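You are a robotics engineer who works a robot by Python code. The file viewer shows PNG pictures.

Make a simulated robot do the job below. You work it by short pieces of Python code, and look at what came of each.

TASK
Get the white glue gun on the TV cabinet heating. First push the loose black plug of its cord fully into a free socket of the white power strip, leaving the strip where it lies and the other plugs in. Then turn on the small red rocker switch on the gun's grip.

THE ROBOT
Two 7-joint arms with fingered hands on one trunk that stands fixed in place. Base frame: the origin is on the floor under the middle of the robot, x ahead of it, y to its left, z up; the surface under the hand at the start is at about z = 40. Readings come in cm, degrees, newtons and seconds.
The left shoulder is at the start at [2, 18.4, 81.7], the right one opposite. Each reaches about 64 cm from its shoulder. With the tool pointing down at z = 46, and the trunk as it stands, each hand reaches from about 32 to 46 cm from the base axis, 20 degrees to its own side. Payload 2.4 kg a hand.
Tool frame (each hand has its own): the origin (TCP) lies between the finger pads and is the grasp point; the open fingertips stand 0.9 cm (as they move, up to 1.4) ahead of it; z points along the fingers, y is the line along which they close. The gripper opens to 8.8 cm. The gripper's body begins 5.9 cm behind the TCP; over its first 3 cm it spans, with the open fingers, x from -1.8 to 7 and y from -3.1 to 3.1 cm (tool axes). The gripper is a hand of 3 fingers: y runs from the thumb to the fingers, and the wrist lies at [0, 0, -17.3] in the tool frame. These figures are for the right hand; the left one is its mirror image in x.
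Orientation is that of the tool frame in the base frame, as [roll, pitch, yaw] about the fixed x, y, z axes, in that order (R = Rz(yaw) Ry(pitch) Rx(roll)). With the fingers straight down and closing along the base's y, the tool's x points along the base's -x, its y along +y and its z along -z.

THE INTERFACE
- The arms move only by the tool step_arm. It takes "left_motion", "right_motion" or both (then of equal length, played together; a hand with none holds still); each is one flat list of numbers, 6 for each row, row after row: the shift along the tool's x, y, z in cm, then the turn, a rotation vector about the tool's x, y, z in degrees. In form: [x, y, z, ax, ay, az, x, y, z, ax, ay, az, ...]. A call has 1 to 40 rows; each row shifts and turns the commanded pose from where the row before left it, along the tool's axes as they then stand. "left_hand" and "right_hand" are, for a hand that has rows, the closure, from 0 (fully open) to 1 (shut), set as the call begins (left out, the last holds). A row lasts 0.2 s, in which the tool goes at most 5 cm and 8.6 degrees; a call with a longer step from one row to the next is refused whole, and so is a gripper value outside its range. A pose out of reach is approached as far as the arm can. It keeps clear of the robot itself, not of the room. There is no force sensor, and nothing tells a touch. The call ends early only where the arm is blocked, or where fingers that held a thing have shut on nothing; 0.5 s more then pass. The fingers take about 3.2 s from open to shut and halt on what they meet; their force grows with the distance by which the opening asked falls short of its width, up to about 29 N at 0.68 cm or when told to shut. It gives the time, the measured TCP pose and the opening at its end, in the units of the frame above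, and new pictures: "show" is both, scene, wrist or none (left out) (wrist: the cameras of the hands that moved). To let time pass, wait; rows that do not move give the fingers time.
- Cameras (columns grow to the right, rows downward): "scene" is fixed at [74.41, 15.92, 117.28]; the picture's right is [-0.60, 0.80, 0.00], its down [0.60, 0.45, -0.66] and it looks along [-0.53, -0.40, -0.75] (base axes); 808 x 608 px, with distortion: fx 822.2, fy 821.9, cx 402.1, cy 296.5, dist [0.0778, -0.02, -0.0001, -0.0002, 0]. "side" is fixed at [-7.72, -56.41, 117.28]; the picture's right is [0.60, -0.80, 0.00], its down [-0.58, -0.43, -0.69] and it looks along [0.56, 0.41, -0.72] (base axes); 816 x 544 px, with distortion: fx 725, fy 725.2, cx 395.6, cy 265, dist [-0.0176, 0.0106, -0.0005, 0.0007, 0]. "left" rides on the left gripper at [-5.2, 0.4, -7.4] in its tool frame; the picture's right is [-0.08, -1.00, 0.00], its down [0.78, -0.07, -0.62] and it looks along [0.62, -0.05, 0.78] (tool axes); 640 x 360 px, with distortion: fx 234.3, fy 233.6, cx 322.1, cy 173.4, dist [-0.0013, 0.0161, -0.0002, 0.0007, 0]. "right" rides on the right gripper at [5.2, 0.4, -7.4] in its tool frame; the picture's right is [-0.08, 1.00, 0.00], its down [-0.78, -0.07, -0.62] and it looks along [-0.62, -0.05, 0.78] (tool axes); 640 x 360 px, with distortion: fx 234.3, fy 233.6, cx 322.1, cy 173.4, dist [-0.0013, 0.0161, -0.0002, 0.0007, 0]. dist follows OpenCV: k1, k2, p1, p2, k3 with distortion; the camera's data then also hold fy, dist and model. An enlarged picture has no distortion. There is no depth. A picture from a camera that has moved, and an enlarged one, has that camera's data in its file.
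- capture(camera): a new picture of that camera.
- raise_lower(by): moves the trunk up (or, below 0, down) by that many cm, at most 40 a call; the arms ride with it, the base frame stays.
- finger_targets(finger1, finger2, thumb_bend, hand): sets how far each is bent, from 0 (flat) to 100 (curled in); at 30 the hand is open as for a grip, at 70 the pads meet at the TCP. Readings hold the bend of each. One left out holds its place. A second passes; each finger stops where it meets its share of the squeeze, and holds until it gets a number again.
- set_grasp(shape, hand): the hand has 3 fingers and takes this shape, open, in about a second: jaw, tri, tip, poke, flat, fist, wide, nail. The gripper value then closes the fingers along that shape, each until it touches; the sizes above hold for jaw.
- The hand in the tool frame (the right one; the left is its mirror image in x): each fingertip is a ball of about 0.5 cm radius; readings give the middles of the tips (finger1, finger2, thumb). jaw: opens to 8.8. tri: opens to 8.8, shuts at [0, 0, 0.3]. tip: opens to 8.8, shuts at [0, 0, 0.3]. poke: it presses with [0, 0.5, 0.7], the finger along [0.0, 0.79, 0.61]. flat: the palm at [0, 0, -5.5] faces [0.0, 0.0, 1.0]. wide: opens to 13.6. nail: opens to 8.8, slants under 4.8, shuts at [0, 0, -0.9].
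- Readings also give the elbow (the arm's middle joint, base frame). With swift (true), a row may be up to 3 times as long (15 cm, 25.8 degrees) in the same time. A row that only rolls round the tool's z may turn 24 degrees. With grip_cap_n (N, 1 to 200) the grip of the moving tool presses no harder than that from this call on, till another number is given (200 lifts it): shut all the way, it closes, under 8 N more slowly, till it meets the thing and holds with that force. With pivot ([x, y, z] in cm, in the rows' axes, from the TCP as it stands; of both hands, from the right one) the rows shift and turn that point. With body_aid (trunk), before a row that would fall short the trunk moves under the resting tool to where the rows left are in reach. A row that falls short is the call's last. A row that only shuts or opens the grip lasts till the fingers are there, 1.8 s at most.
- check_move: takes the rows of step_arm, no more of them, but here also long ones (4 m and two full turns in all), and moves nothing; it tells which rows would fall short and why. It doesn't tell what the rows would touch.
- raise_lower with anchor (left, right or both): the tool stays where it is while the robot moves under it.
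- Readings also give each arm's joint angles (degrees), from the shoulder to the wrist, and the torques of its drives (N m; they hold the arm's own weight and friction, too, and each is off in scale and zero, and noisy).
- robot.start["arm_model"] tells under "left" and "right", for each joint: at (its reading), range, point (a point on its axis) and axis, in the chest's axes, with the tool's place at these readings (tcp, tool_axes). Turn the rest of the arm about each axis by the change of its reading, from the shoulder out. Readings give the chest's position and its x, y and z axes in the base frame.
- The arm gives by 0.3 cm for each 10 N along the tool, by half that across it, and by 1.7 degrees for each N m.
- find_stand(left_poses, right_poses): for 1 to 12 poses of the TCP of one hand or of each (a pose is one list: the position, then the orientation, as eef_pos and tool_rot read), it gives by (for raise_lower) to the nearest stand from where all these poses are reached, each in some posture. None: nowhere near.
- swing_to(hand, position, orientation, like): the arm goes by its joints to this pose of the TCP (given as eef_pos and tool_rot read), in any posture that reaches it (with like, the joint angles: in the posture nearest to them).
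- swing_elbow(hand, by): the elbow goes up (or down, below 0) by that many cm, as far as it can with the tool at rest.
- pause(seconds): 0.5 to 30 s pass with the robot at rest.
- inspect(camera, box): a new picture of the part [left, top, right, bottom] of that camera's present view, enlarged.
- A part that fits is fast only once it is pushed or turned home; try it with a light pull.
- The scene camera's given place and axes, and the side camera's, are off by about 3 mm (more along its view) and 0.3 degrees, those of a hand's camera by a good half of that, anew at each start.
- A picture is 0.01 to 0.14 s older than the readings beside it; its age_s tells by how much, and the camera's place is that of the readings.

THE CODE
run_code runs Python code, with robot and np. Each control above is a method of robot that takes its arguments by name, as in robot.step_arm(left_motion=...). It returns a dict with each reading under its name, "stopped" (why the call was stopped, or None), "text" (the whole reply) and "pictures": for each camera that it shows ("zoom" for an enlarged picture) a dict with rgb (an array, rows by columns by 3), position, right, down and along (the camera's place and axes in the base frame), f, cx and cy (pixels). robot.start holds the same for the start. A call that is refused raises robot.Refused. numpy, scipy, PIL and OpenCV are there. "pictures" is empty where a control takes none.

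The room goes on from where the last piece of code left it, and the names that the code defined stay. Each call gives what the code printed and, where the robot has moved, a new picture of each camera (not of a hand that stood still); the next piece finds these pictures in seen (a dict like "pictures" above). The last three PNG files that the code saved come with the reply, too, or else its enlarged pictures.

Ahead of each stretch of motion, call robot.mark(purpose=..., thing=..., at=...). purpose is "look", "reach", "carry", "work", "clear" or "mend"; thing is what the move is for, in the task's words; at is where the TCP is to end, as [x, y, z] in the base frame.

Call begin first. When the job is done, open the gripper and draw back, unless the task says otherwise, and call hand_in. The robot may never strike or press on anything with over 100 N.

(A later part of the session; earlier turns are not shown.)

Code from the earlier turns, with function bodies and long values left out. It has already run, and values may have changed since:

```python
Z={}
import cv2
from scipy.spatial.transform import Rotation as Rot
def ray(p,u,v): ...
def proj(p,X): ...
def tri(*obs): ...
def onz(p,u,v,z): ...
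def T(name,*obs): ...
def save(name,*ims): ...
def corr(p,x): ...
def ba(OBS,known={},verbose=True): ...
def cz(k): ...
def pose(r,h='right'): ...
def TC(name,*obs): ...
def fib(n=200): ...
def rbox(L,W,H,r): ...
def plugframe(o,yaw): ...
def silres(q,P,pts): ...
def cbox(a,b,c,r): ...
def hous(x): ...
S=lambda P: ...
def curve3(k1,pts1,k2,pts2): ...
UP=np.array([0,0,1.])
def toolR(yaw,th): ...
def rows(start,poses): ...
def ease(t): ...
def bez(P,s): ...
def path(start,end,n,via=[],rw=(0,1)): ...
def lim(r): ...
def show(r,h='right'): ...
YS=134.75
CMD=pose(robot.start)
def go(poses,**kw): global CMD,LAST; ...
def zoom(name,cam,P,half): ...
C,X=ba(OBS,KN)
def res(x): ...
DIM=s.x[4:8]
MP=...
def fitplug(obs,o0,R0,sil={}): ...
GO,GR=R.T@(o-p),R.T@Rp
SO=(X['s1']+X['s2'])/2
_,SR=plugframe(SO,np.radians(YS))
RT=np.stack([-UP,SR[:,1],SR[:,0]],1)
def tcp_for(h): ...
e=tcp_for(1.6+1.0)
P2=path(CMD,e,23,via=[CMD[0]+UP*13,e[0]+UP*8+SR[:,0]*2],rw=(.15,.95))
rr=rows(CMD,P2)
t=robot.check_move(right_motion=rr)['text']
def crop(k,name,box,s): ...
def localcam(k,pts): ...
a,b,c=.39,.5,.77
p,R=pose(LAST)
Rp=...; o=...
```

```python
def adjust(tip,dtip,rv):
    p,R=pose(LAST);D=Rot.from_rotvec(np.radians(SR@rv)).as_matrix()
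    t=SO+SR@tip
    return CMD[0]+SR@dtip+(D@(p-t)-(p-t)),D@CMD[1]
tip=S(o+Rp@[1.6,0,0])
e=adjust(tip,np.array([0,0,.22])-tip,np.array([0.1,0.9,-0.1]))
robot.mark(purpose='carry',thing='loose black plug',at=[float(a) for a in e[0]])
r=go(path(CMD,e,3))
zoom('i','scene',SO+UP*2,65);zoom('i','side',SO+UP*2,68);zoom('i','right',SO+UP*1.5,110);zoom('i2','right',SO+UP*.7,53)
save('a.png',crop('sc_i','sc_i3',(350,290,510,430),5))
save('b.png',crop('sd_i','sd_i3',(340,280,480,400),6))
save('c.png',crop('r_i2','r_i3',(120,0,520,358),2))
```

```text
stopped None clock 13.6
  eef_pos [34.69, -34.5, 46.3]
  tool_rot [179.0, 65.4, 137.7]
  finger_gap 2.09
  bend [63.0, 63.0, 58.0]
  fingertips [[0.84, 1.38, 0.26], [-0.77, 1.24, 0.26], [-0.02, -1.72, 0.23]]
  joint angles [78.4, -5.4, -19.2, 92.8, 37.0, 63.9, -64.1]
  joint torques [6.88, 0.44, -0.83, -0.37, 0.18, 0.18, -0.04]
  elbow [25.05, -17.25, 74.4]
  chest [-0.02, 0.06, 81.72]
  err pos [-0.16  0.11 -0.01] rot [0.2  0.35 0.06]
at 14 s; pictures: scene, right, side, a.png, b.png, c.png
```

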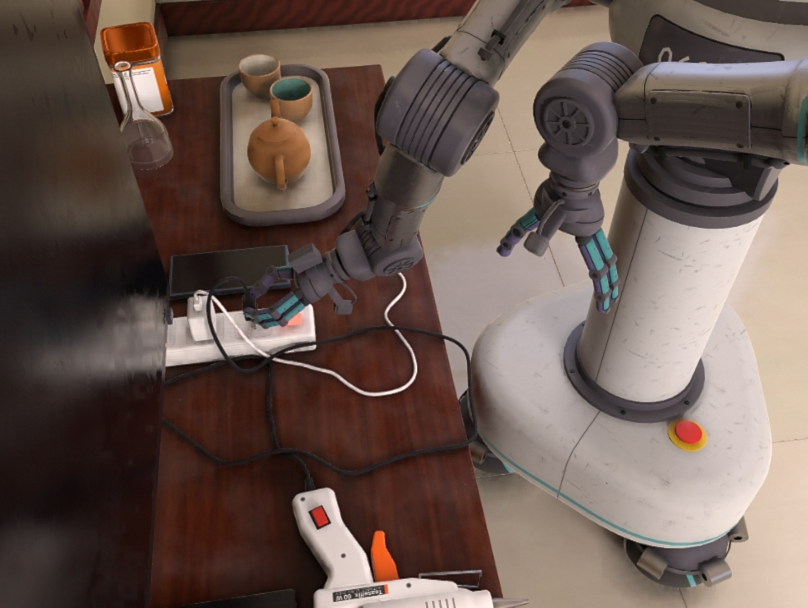

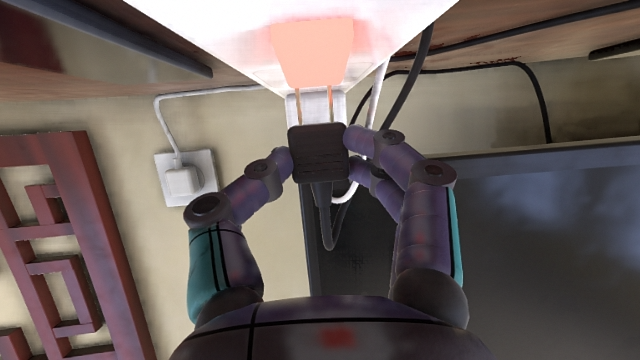

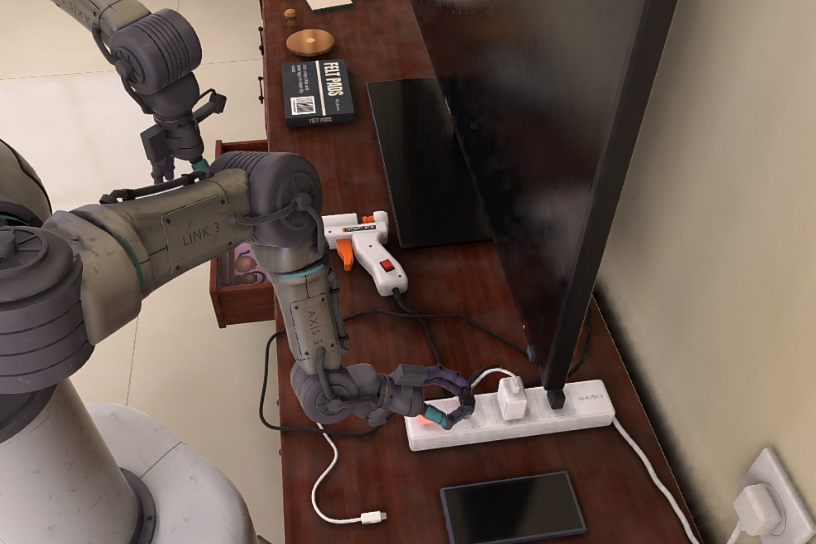

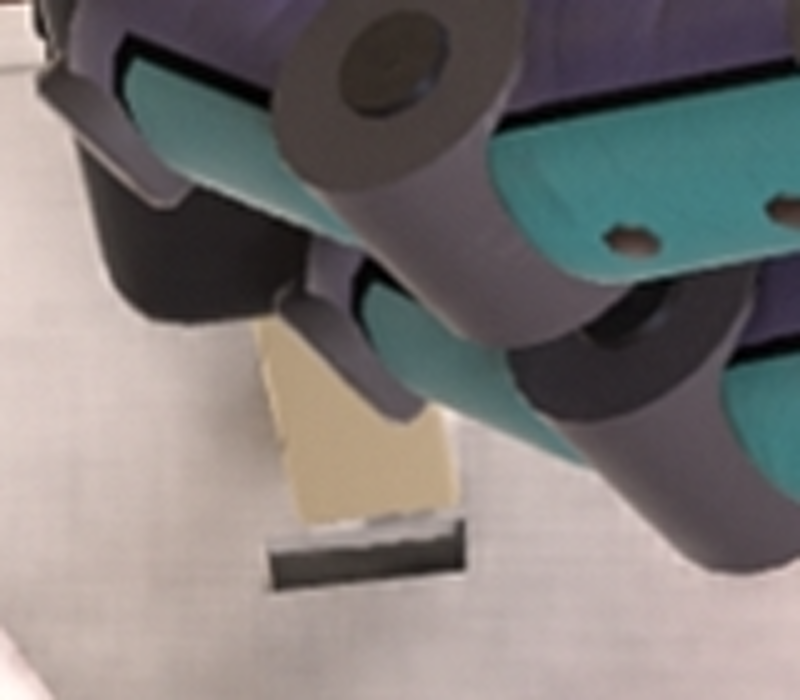

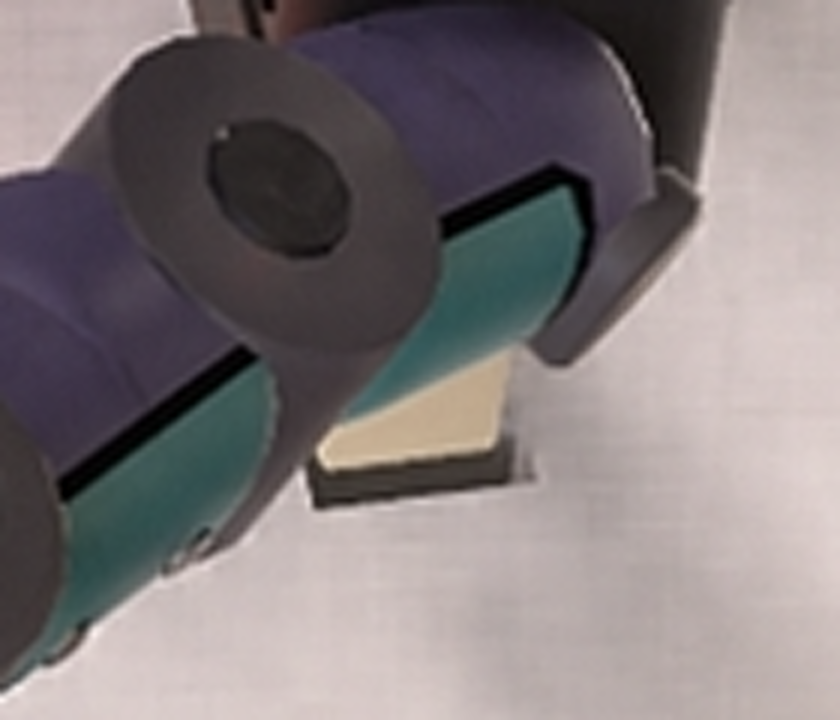

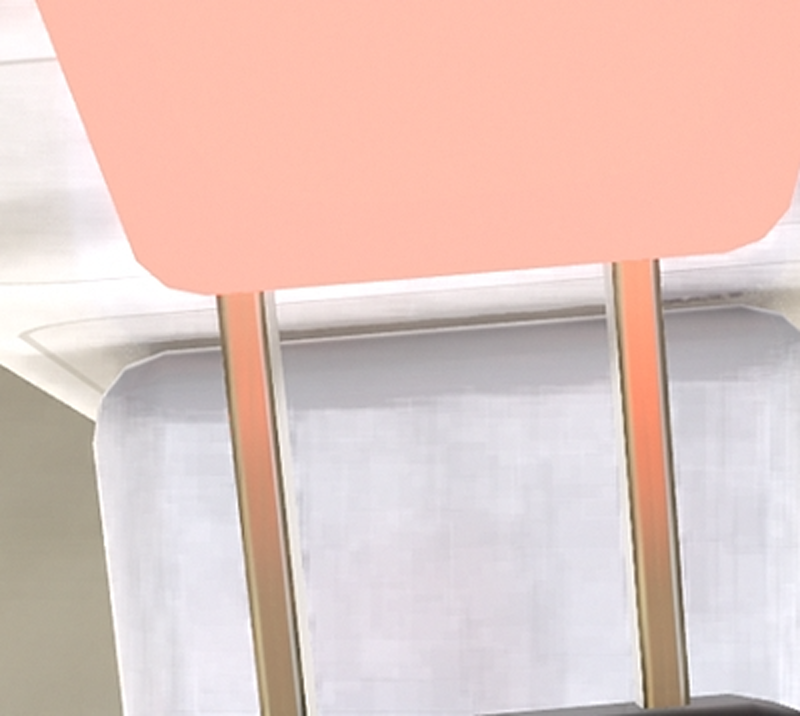

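```python
def tipfix(obs,Rp):
    A=np.zeros((3,3));b=np.zeros(3);L=[]
    for n,k,u,v in obs:
        c,d=ray(cz(k),u,v);M=np.eye(3)-np.outer(d,d);t=c-Rp@(np.array(MP[n])-[1.6,0,0]);A+=M;b+=M@t;L.append((M,t))
    P=np.linalg.solve(A,b);print('res',[np.linalg.norm(M@(P-t)).round(3) for M,t in L]);return S(P)
def loc(k):Z[k+'L']=dict(Z[k],position=Z[k.split('_')[0]+'_h3L']['position']);return k+'L'
np.set_printoptions(precision=3)
print(tipfix([('Bo1','sc_h3L',309,396),('Bo2','sc_h3L',466,378),('Ao1','sd_h3L',487,391),('Ao2','sd_h3L',310,412)],RT))
loc('sc_i3');loc('sd_i3')
tip=tipfix([('Bo1','sc_i3L',302,526),('Bo2','sc_i3L',461,507),('Ao1','sd_i3L',496,446),('Ao2','sd_i3L',325,471)],RT);print(tip)
# hand camera: blade A against the charger's left edge, before and now
for k,ch in[('r_h3',(103,440)),('r_i3',(94,450))]:
    q=Z[k];print(k,q['cx'],q['cy'],q['f'],(ch[0]-q['cx'])/q['f'],(ch[1]-q['cy'])/q['f'])
print(SR.T@(pose(LAST)[0]-CMD[0]))
```

```text
res [np.float64(0.024), np.float64(0.014), np.float64(0.007), np.float64(0.017)]
[0.181 0.185 0.814]
res [np.float64(0.024), np.float64(0.006), np.float64(0.011), np.float64(0.028)]
[0.075 0.054 0.232]
r_h3 533.1 1415.1 2793.6 -0.15395904925544102 -0.34904782359679265
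r_i3 546.9 1326.1 2830.0 -0.16003533568904593 -0.30957597173144874
[ 0.187  0.037 -0.014]
at 14 s; pictures: none, as the robot has not moved
```

```python
p0=CMD[0]+SR@[-.08,-.055,0];R0=CMD[1]
robot.mark(purpose='work',thing='loose black plug',at=[float(a) for a in p0-UP*1.85])
r=go([(p0-UP*.06,R0),(p0-UP*.2,R0),(p0-UP*.4,R0),(p0-UP*.58,R0)])
def look(n):
    zoom(n,'scene',SO+UP*2,65);zoom(n,'side',SO+UP*2,68);zoom(n,'right',SO+UP*1.5,110)
    save('a.png',crop('sc_'+n,'sc_%s3'%n,(350,290,510,430),5))
    save('b.png',crop('sd_'+n,'sd_%s3'%n,(340,280,480,400),6))
    save('c.png',Z['r_'+n]['rgb'])
look('j')
```

```text
stopped None clock 14.9
  eef_pos [34.75, -34.63, 45.74]
  tool_rot [179.1, 65.4, 137.8]
  finger_gap 2.09
  bend [64.0, 64.0, 58.0]
  fingertips [[0.84, 1.38, 0.26], [-0.8, 1.17, 0.3], [-0.02, -1.72, 0.23]]
  joint angles [77.2, -5.2, -19.1, 90.8, 37.5, 63.4, -64.8]
  joint torques [7.01, -0.38, -0.6, -0.13, -0.05, 0.14, 0.02]
  elbow [24.78, -17.14, 74.0]
  chest [-0.02, 0.07, 81.73]
  err pos [-0.193 -0.006  0.006] rot [0.167 0.382 0.071]
at 15 s; pictures: scene, right, side, a.png, b.png, c.png
```

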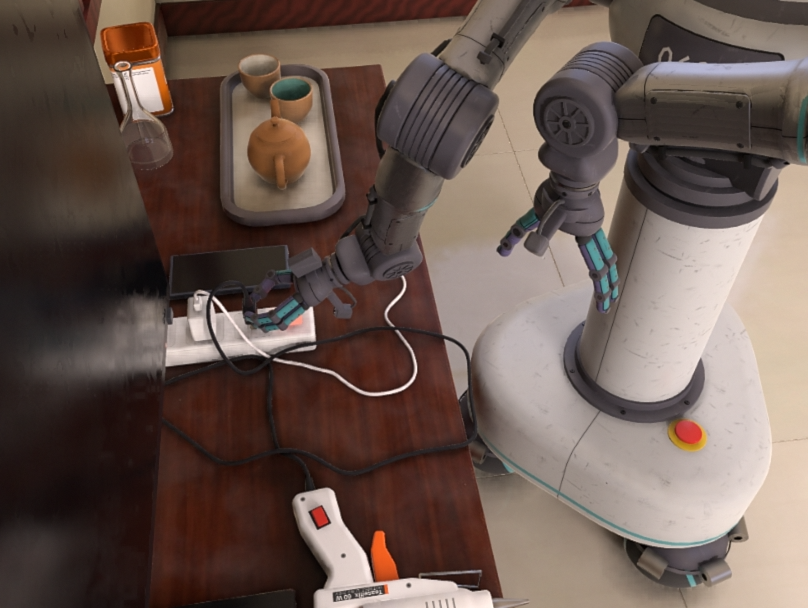

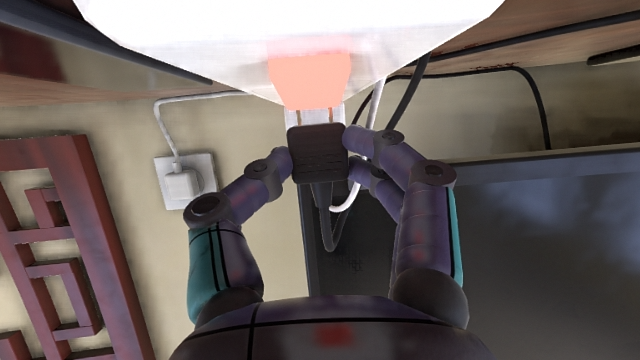

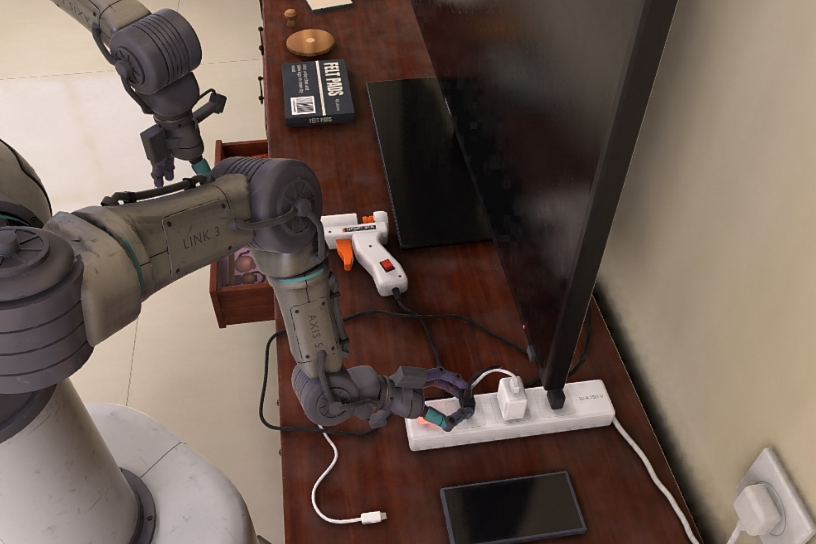

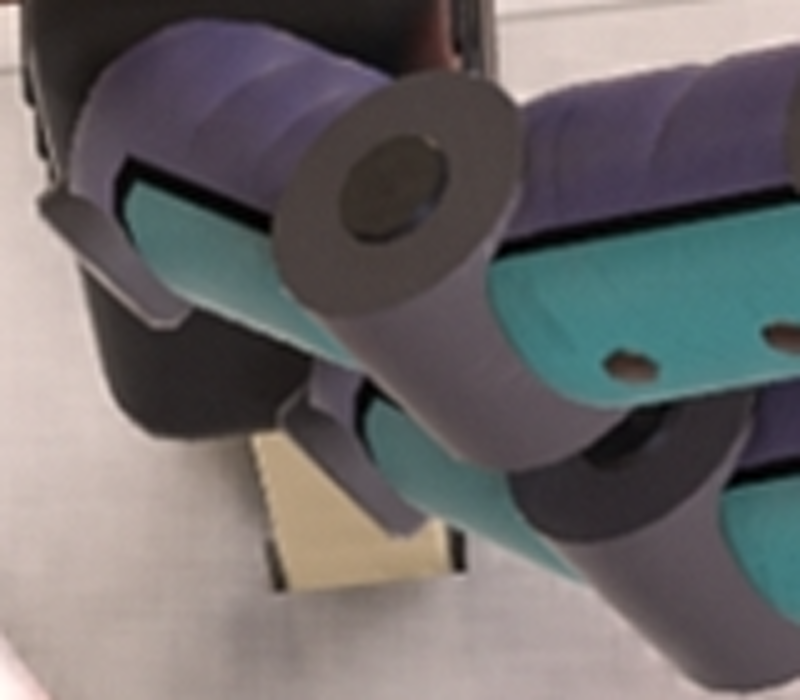

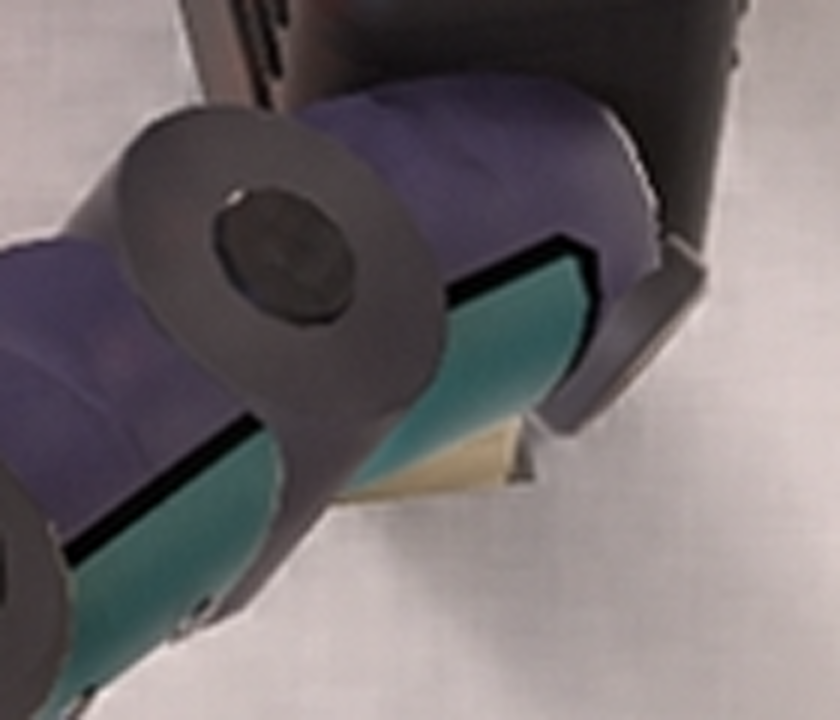

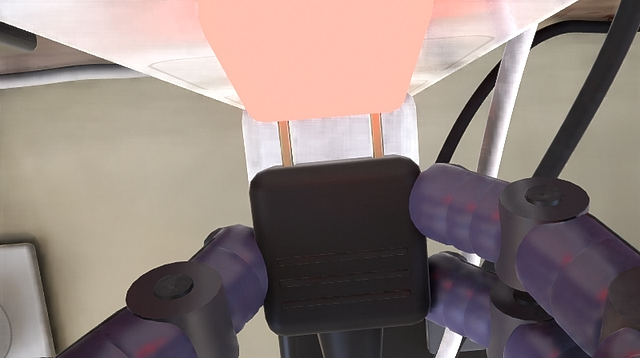

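```python
e=(CMD[0]-UP*1.45,CMD[1])
robot.mark(purpose='work',thing='loose black plug',at=[float(a) for a in e[0]])
r=go(path(CMD,e,7))
zoom('k','scene',SO+UP*2,65);zoom('k','side',SO+UP*2,68);zoom('k','right',SO+UP*1.5,110)
```

```text
stopped None clock 16.6
  eef_pos [34.86, -34.58, 44.74]
  tool_rot [179.1, 66.2, 137.9]
  finger_gap 2.11
  bend [64.0, 64.0, 58.0]
  fingertips [[0.72, 1.15, 0.17], [-0.8, 1.17, 0.3], [0.01, -1.71, 0.08]]
  joint angles [74.3, -4.7, -19.1, 86.8, 38.9, 63.3, -66.1]
  joint torques [1.59, -0.99, 2.15, 0.13, -1.06, -2.07, 0.03]
  elbow [24.39, -17.21, 73.03]
  chest [-0.04, 0.05, 81.74]
  err pos [-0.083  0.044  0.456] rot [-0.371 -0.211  0.17 ]
at 17 s; pictures: scene, right, side, 073_zoom.png, 075_zoom.png, 077_zoom.png
```

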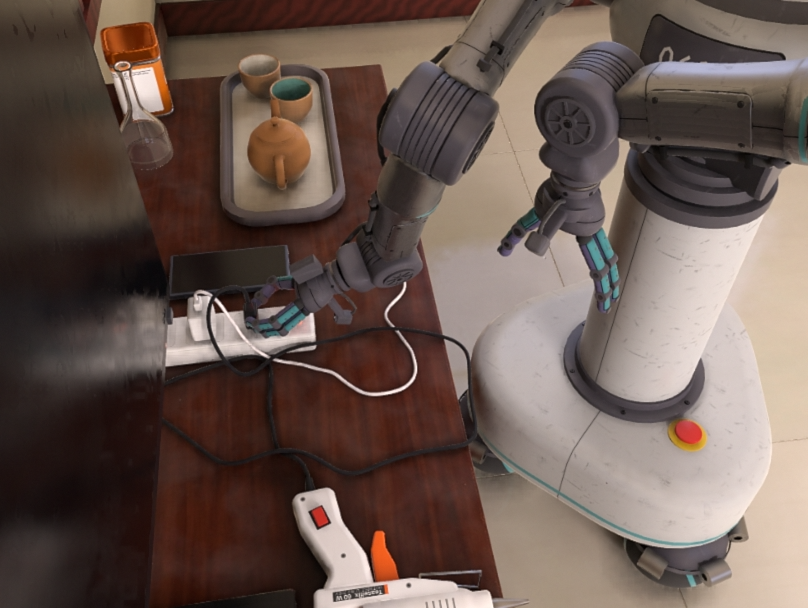

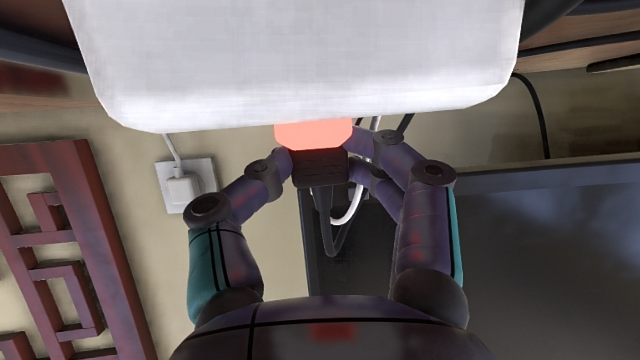

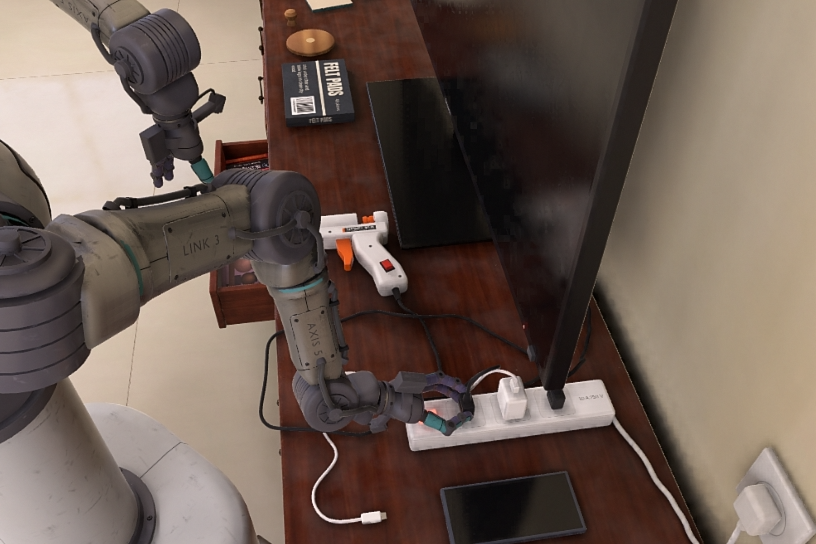

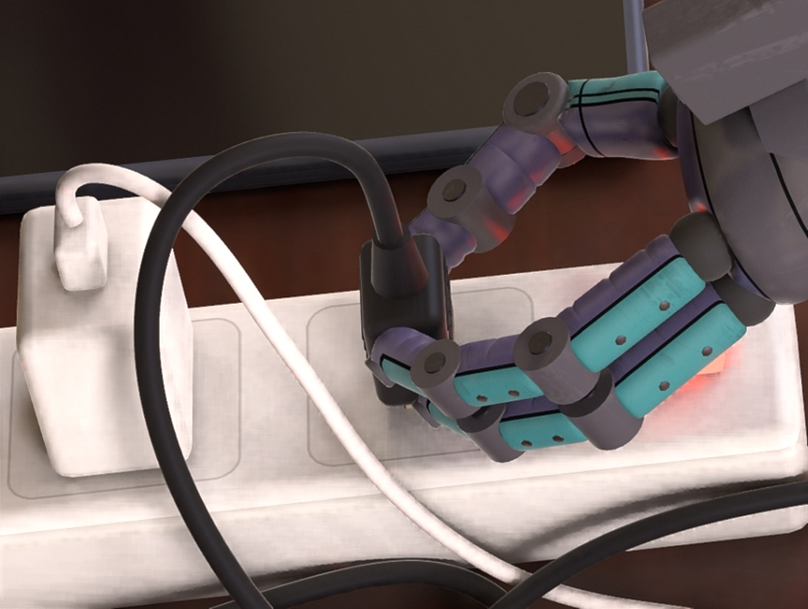

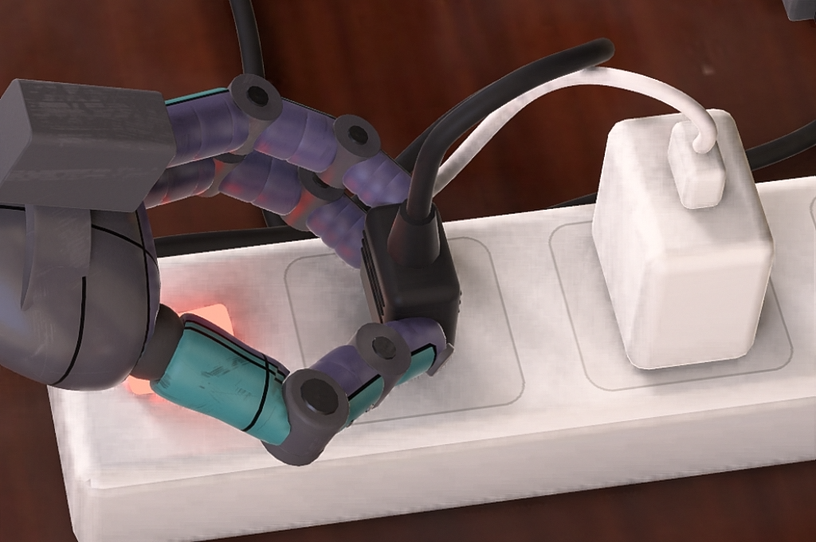

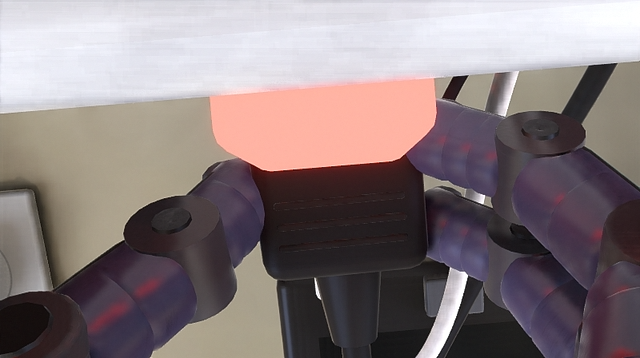

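```python
loc('sc_k');loc('sd_k')
print(S(TC('rel before',('sc_hL',378,154),('sd_hL',424,167))))
print(S(TC('rel',('sc_kL',389,239),('sd_kL',420,214))))
p,R=pose(LAST)
for t in LAST['right_fingertips']:print(S(p+R@t)+[.1,.2,-.21])
def gam(im,g=.5):return (255*(im/255.)**g).astype(np.uint8)
def overlay(k,o,R,col=(0,255,0),im=None):
    q=cz(k);im=gam(q['rgb']) if im is None else im
    h=cv2.convexHull(proj(q,rbox(*DIM)@R.T+o).astype(np.float32));cv2.polylines(im,[np.round(h).astype(np.int32)],True,col,1);return im
crop('sc_kL','sc_k4',(310,200,530,460),3);crop('sd_kL','sd_k4',(310,170,520,430),3)
save('a.png',overlay('sc_k4',SO+UP*.4,RT),overlay('sd_k4',SO+UP*.4,RT))
```

```text
rel before [ 34.862 -35.129  48.855] res [-0.01   0.012 -0.003]
[0.021 0.181 5.986]
rel [ 35.12  -35.018  46.852] res [ 0.003 -0.003  0.001]
[-0.082 -0.081  3.983]
[ 0.726 -1.147  0.942]
[-0.003 -1.209  2.28 ]
[0.324 1.697 1.609]
at 17 s; pictures: a.png
```

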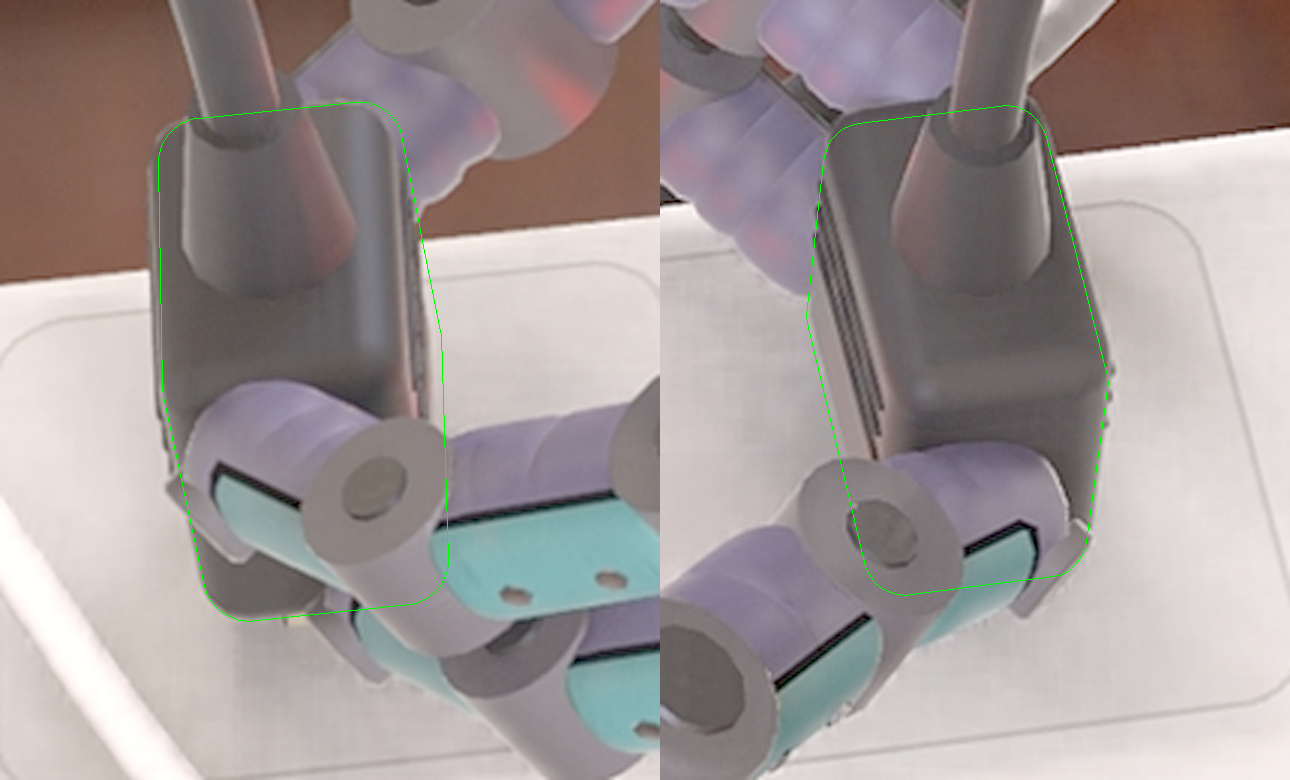

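```python
e=(CMD[0]-UP*.55+SR[:,0]*.04,CMD[1])
robot.mark(purpose='work',thing='loose black plug',at=[float(a) for a in e[0]])
r=go(path(CMD,e,4))
def look2(n,h):
    zoom(n,'scene',SO+UP*2,65);zoom(n,'side',SO+UP*2,68);zoom(n,'right',SO+UP*1.5,110)
    loc('sc_'+n);loc('sd_'+n)
    crop('sc_%sL'%n,'sc_%s4'%n,(310,200,530,460),3);crop('sd_%sL'%n,'sd_%s4'%n,(310,170,520,430),3)
    save('a.png',overlay('sc_%s4'%n,SO+UP*h,RT),overlay('sd_%s4'%n,SO+UP*h,RT))
    save('b.png',gam(Z['r_'+n]['rgb'],.7))
look2('m',0)
```

```text
stopped None clock 17.5
  eef_pos [34.96, -34.57, 44.35]
  tool_rot [179.1, 66.2, 137.9]
  finger_gap 2.11
  bend [64.0, 64.0, 58.0]
  fingertips [[0.72, 1.15, 0.17], [-0.8, 1.17, 0.3], [0.01, -1.71, 0.08]]
  joint angles [73.3, -4.6, -19.0, 85.4, 39.3, 63.2, -66.5]
  joint torques [0.64, -1.02, 2.47, 0.09, -1.15, -2.42, 0.0]
  elbow [24.09, -17.39, 72.14]
  chest [-0.04, 0.06, 81.74]
  err pos [0.045 0.026 0.616] rot [-0.371 -0.211  0.17 ]
at 18 s; pictures: scene, right, side, a.png, b.png
```

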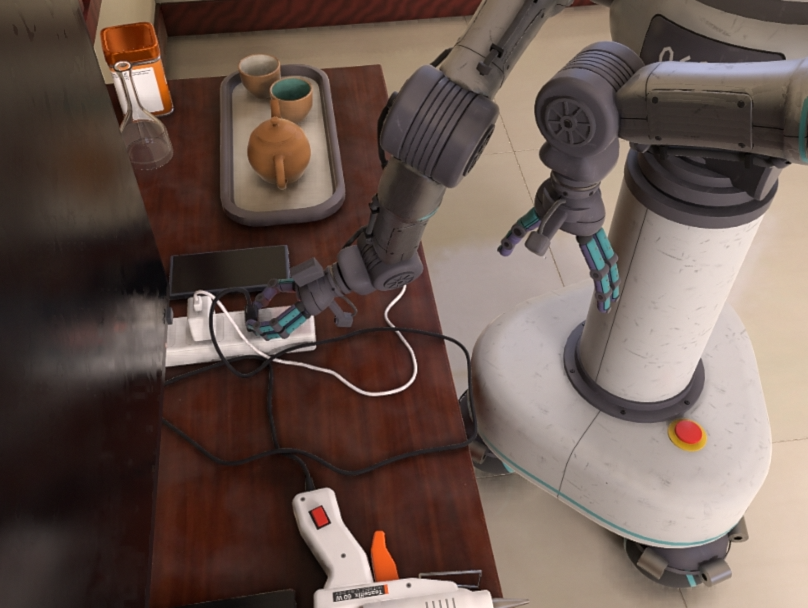

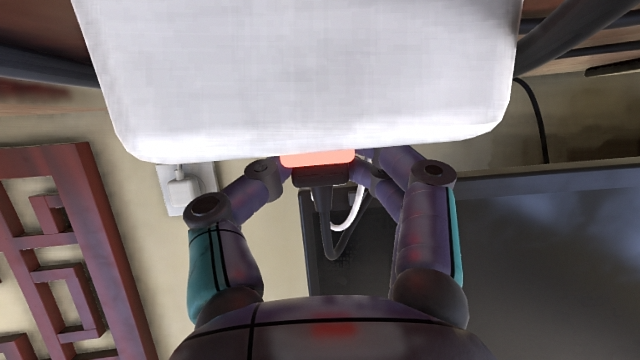

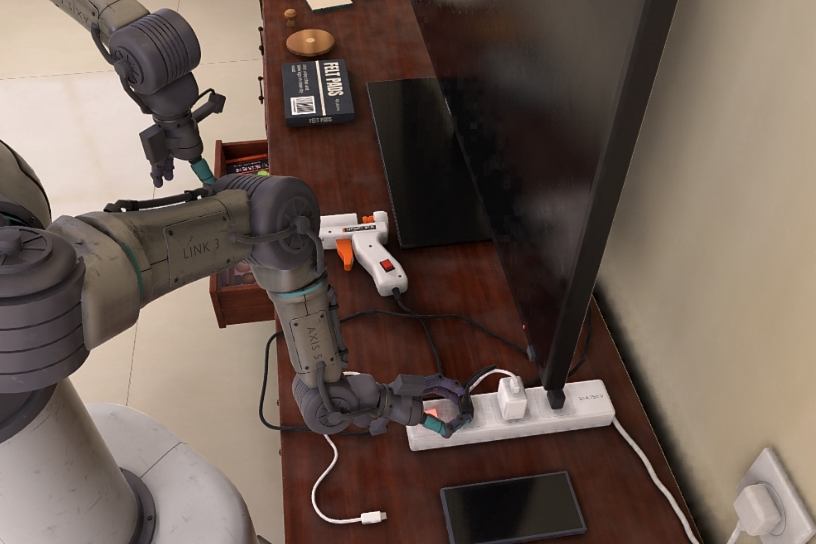

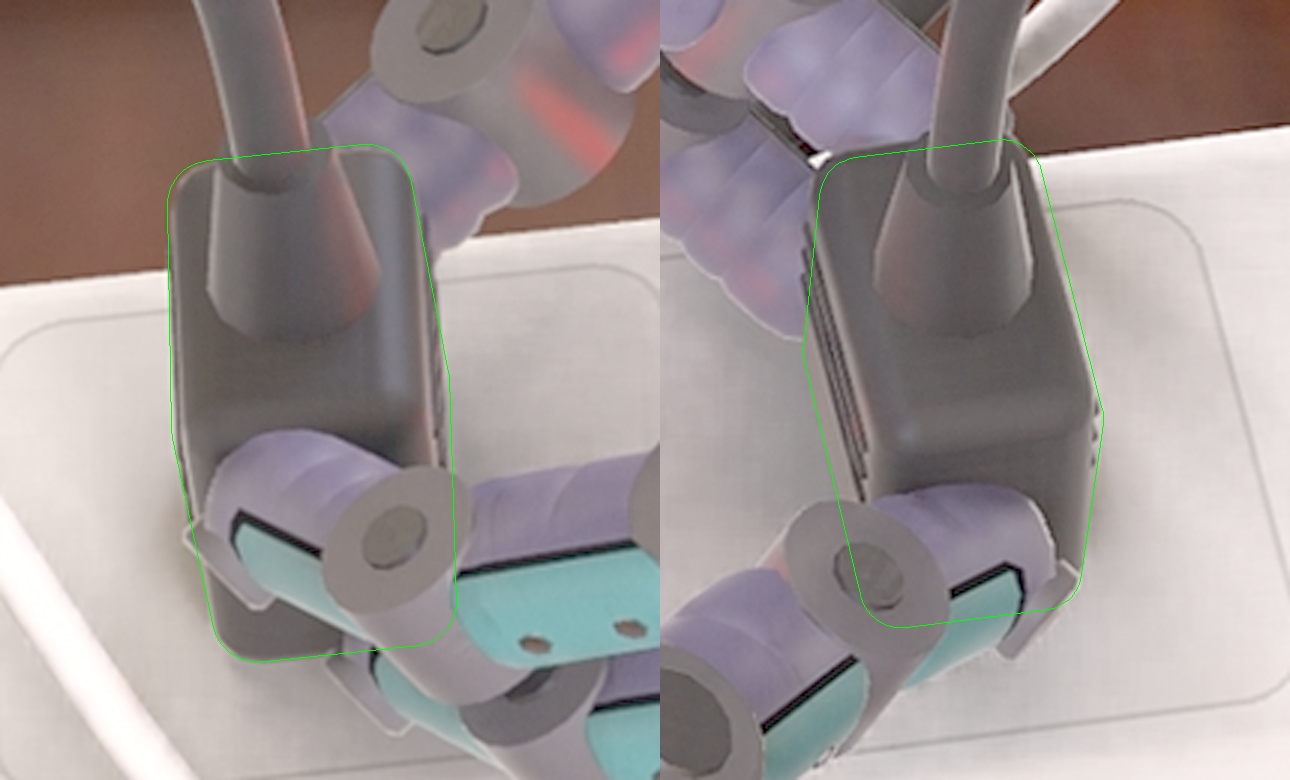

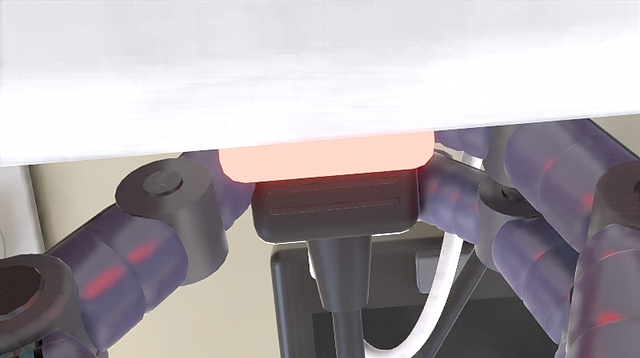

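```python
print(S(TC('rel k',('sc_k4',237,118),('sd_k4',991-660,130))))
print(S(TC('rel m',('sc_m4',268,164),('sd_m4',965-660,170))))
e=(CMD[0]-UP*.15,CMD[1])
robot.mark(purpose='work',thing='loose black plug',at=[float(a) for a in e[0]])
r=go(path(CMD,e,2))
look2('n',0)
def shift(k1,k2,box):
    l,t,r_,b=box;g=lambda k:cv2.cvtColor(gam(Z[k]['rgb']),cv2.COLOR_RGB2GRAY)
    m=cv2.matchTemplate(g(k2),g(k1)[t:b,l:r_],cv2.TM_CCOEFF_NORMED);_,v,_,lc=cv2.minMaxLoc(m);return lc[0]-l,lc[1]-t,round(v,2)
print(shift('sc_m4','sc_n4',(150,140,330,400)),shift('sd_m4','sd_n4',(200,150,420,420)))
```

```text
rel k [ 35.131 -35.011  46.867] res [ 0.002 -0.002  0.001]
[-0.085 -0.094  3.998]
rel m [ 35.042 -34.912  46.427] res [-0.002  0.002 -0.001]
[ 0.048 -0.1    3.559]
stopped None clock 18.0
  eef_pos [34.97, -34.57, 44.33]
  tool_rot [179.0, 66.3, 137.8]
  finger_gap 2.11
  bend [64.0, 64.0, 58.0]
  fingertips [[0.72, 1.15, 0.17], [-0.8, 1.17, 0.3], [0.01, -1.71, 0.08]]
  joint angles [73.1, -4.5, -19.0, 85.2, 39.3, 63.3, -66.5]
  joint torques [0.38, -1.82, 3.04, 0.87, -1.44, -2.94, 0.05]
  elbow [24.09, -17.39, 72.14]
  chest [-0.05, 0.07, 81.74]
  err pos [0.055 0.026 0.746] rot [-0.408 -0.312  0.162]
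(-3, 1, 0.99) (3, 0, 0.98)
at 18 s; pictures: scene, side, a.png, b.png
```

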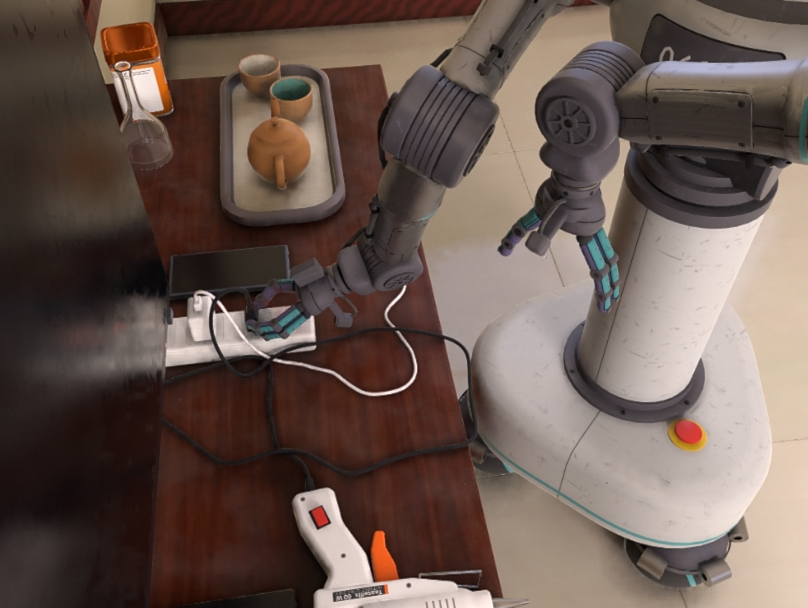

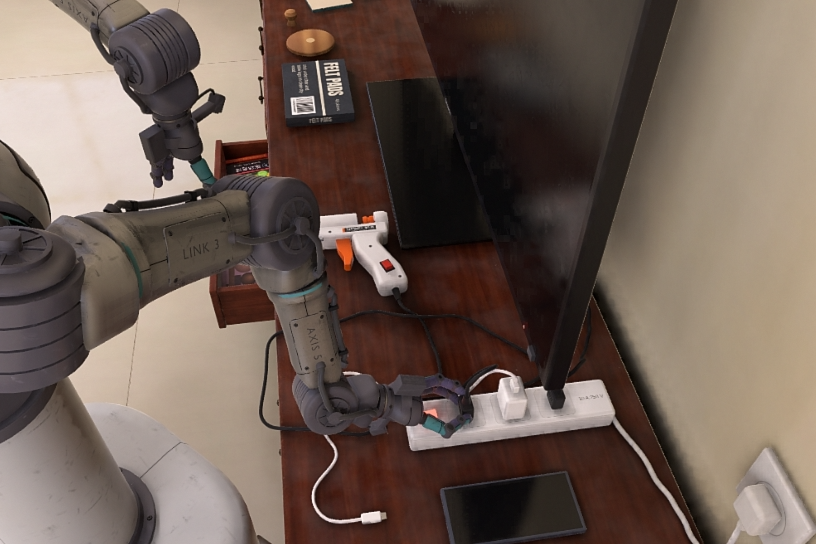

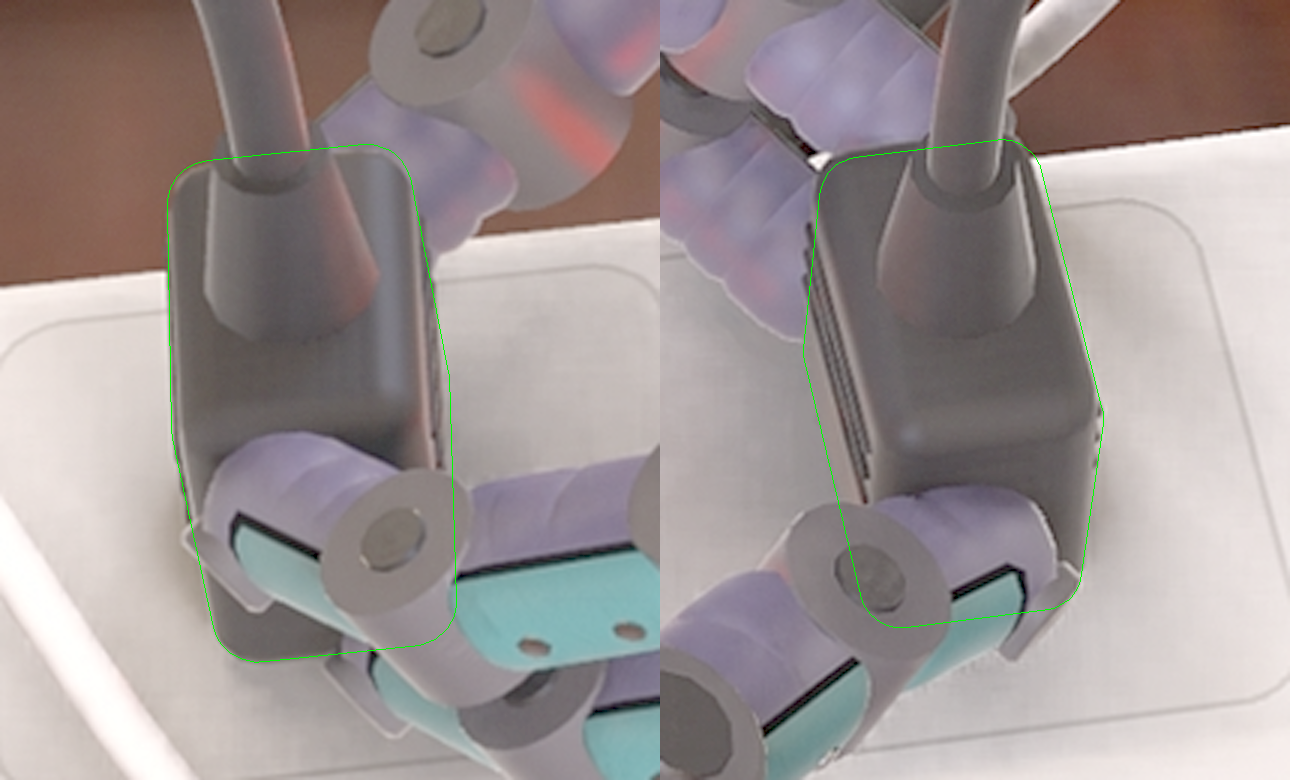

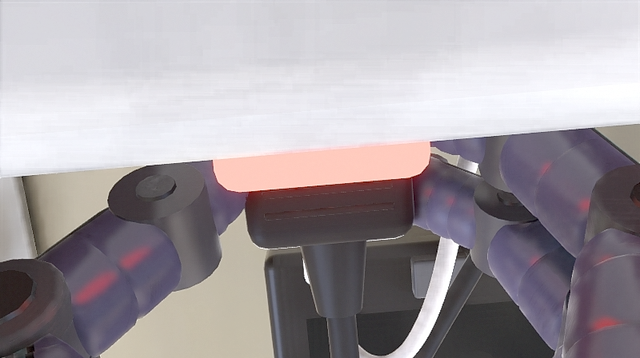

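```python
e=(CMD[0]+UP*.9,CMD[1])
robot.mark(purpose='work',thing='loose black plug',at=[float(a) for a in e[0]])
r=go(path(CMD,e,4))
look2('o',0)
print(shift('sc_m4','sc_o4',(150,140,330,400)),shift('sd_m4','sd_o4',(200,150,420,420)))
print('strip',shift('sd_m','sd_o',(40,440,200,540)),shift('sc_m','sc_o',(700,420,808,480)))
```

```text
stopped None clock 19.2
  eef_pos [34.89, -34.45, 44.54]
  tool_rot [179.2, 65.6, 138.0]
  finger_gap 2.08
  bend [64.0, 64.0, 58.0]
  fingertips [[0.82, 1.35, 0.32], [-0.8, 1.17, 0.3], [0.01, -1.71, 0.08]]
  joint angles [74.3, -4.7, -19.0, 86.8, 38.6, 62.9, -66.0]
  joint torques [7.52, 0.38, -1.04, -0.3, 0.12, 0.58, 0.03]
  elbow [24.24, -17.26, 72.64]
  chest [-0.1, 0.01, 81.55]
  err pos [-0.025  0.146  0.056] rot [0.002 0.261 0.18 ]
(-5, 2, 0.99) (5, -3, 0.98)
strip (0, 0, 1.0) (0, 0, 0.98)
at 19 s; pictures: scene, side, a.png, b.png
```

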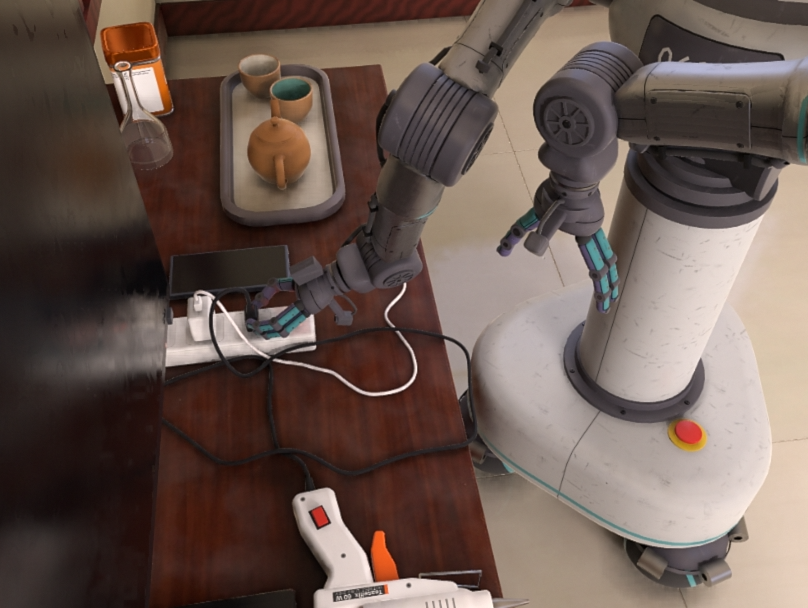

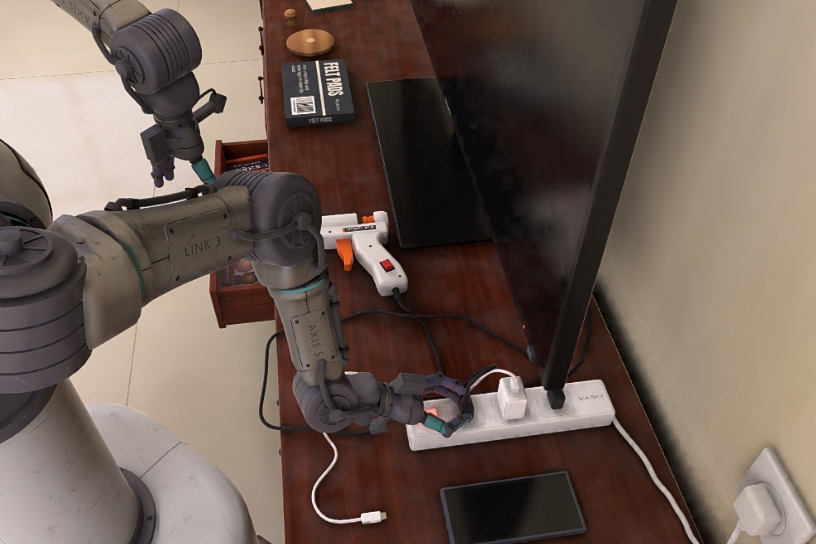

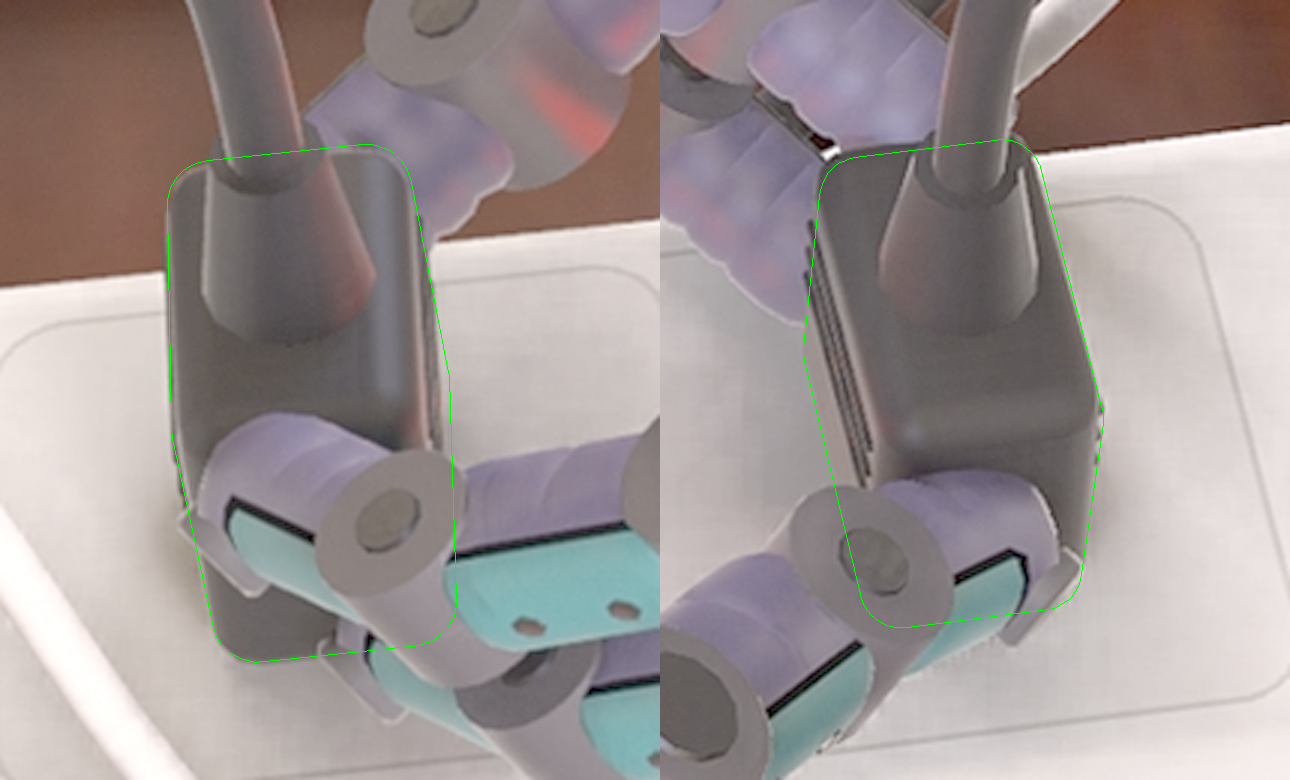

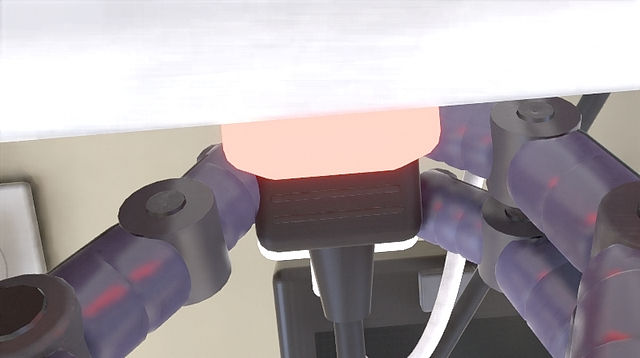

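```python
e=(np.array([35.5,-26.,52.]),toolR(152,-50))
P=[CMD]*3+path(CMD,e,9,via=[CMD[0]+SR[:,0]*5+UP*3.5])
rr=rows(CMD,P);print(lim(rr));t=robot.check_move(right_motion=rr)['text'];print(t);assert 'every row' in t
robot.mark(purpose='clear',thing='loose black plug',at=[float(a) for a in e[0]])
r=go(P,right_hand=0.58)
RED=[TC('red',('sc_sw',*a),('sd_sw',*b)) for a,b in[((296,250),(428,234)),((374,216),(380,250)),((428,338),(340,207)),((352,372),(387,190))]]
robot.mark(purpose='reach',thing='small red rocker switch',at=[float(a) for a in (RED[0]+RED[1])/2+UP*.8])
LAST=robot.set_grasp(shape='poke',hand='right');show(LAST)
zoom('p','scene',CMD[0]+UP*2,95);zoom('p','side',CMD[0]+UP*2,95);zoom('q','side',SO+UP*2,68)
```

```text
(np.float64(1.9371395856623752), np.float64(3.4477739487517334))
every row is in reach
right fingertips at the last pose, as now bent (base frame): [[35.8, -24.6, 51.2], [36.6, -25.2, 52.5], [34.7, -27.4, 52.0]]
stopped None clock 23.1
  eef_pos [35.44, -25.98, 51.89]
  tool_rot [-179.8, 49.9, 151.9]
  finger_gap 3.64
  bend [53.0, 54.0, 53.0]
  fingertips [[0.77, 2.46, 0.2], [-0.79, 2.32, 0.38], [0.06, -2.53, 0.33]]
  joint angles [103.7, -8.9, -9.3, 116.7, 21.4, 56.2, -70.3]
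  joint torques [6.6, -0.27, -0.48, -0.44, 0.14, 0.28, 0.05]
  elbow [25.48, -15.29, 84.86]
  chest [-0.11, 0.01, 81.6]
  err pos [-0.06  0.02 -0.11] rot [-0.067  0.149 -0.253]
red [ 49.004 -13.758  43.564] res [ 0. -0.  0.]
red [ 48.127 -13.301  43.591] res [ 0.01  -0.012  0.001]
red [ 48.824 -11.87   43.267] res [-0.002  0.002 -0.   ]
red [ 49.693 -12.307  43.267] res [-0.005  0.006 -0.001]
stopped None clock 24.7
  eef_pos [35.43, -25.98, 51.87]
  tool_rot [-179.9, 50.0, 151.9]
  finger_gap 0.02
  bend [75.0, 76.0, 100.0]
  fingertips [[0.85, 0.72, -1.21], [-0.81, 0.91, -1.56], [0.05, 1.68, -0.69]]
  joint angles [103.6, -8.9, -9.3, 116.7, 21.5, 56.2, -70.2]
  joint torques [6.94, 0.19, -0.47, -0.18, 0.05, 0.22, -0.01]
  elbow [25.7, -15.03, 84.84]
  chest [-0.11, 0.02, 81.6]
at 25 s; pictures: scene, right, side, 107_zoom.png, 109_zoom.png, 111_zoom.png
```

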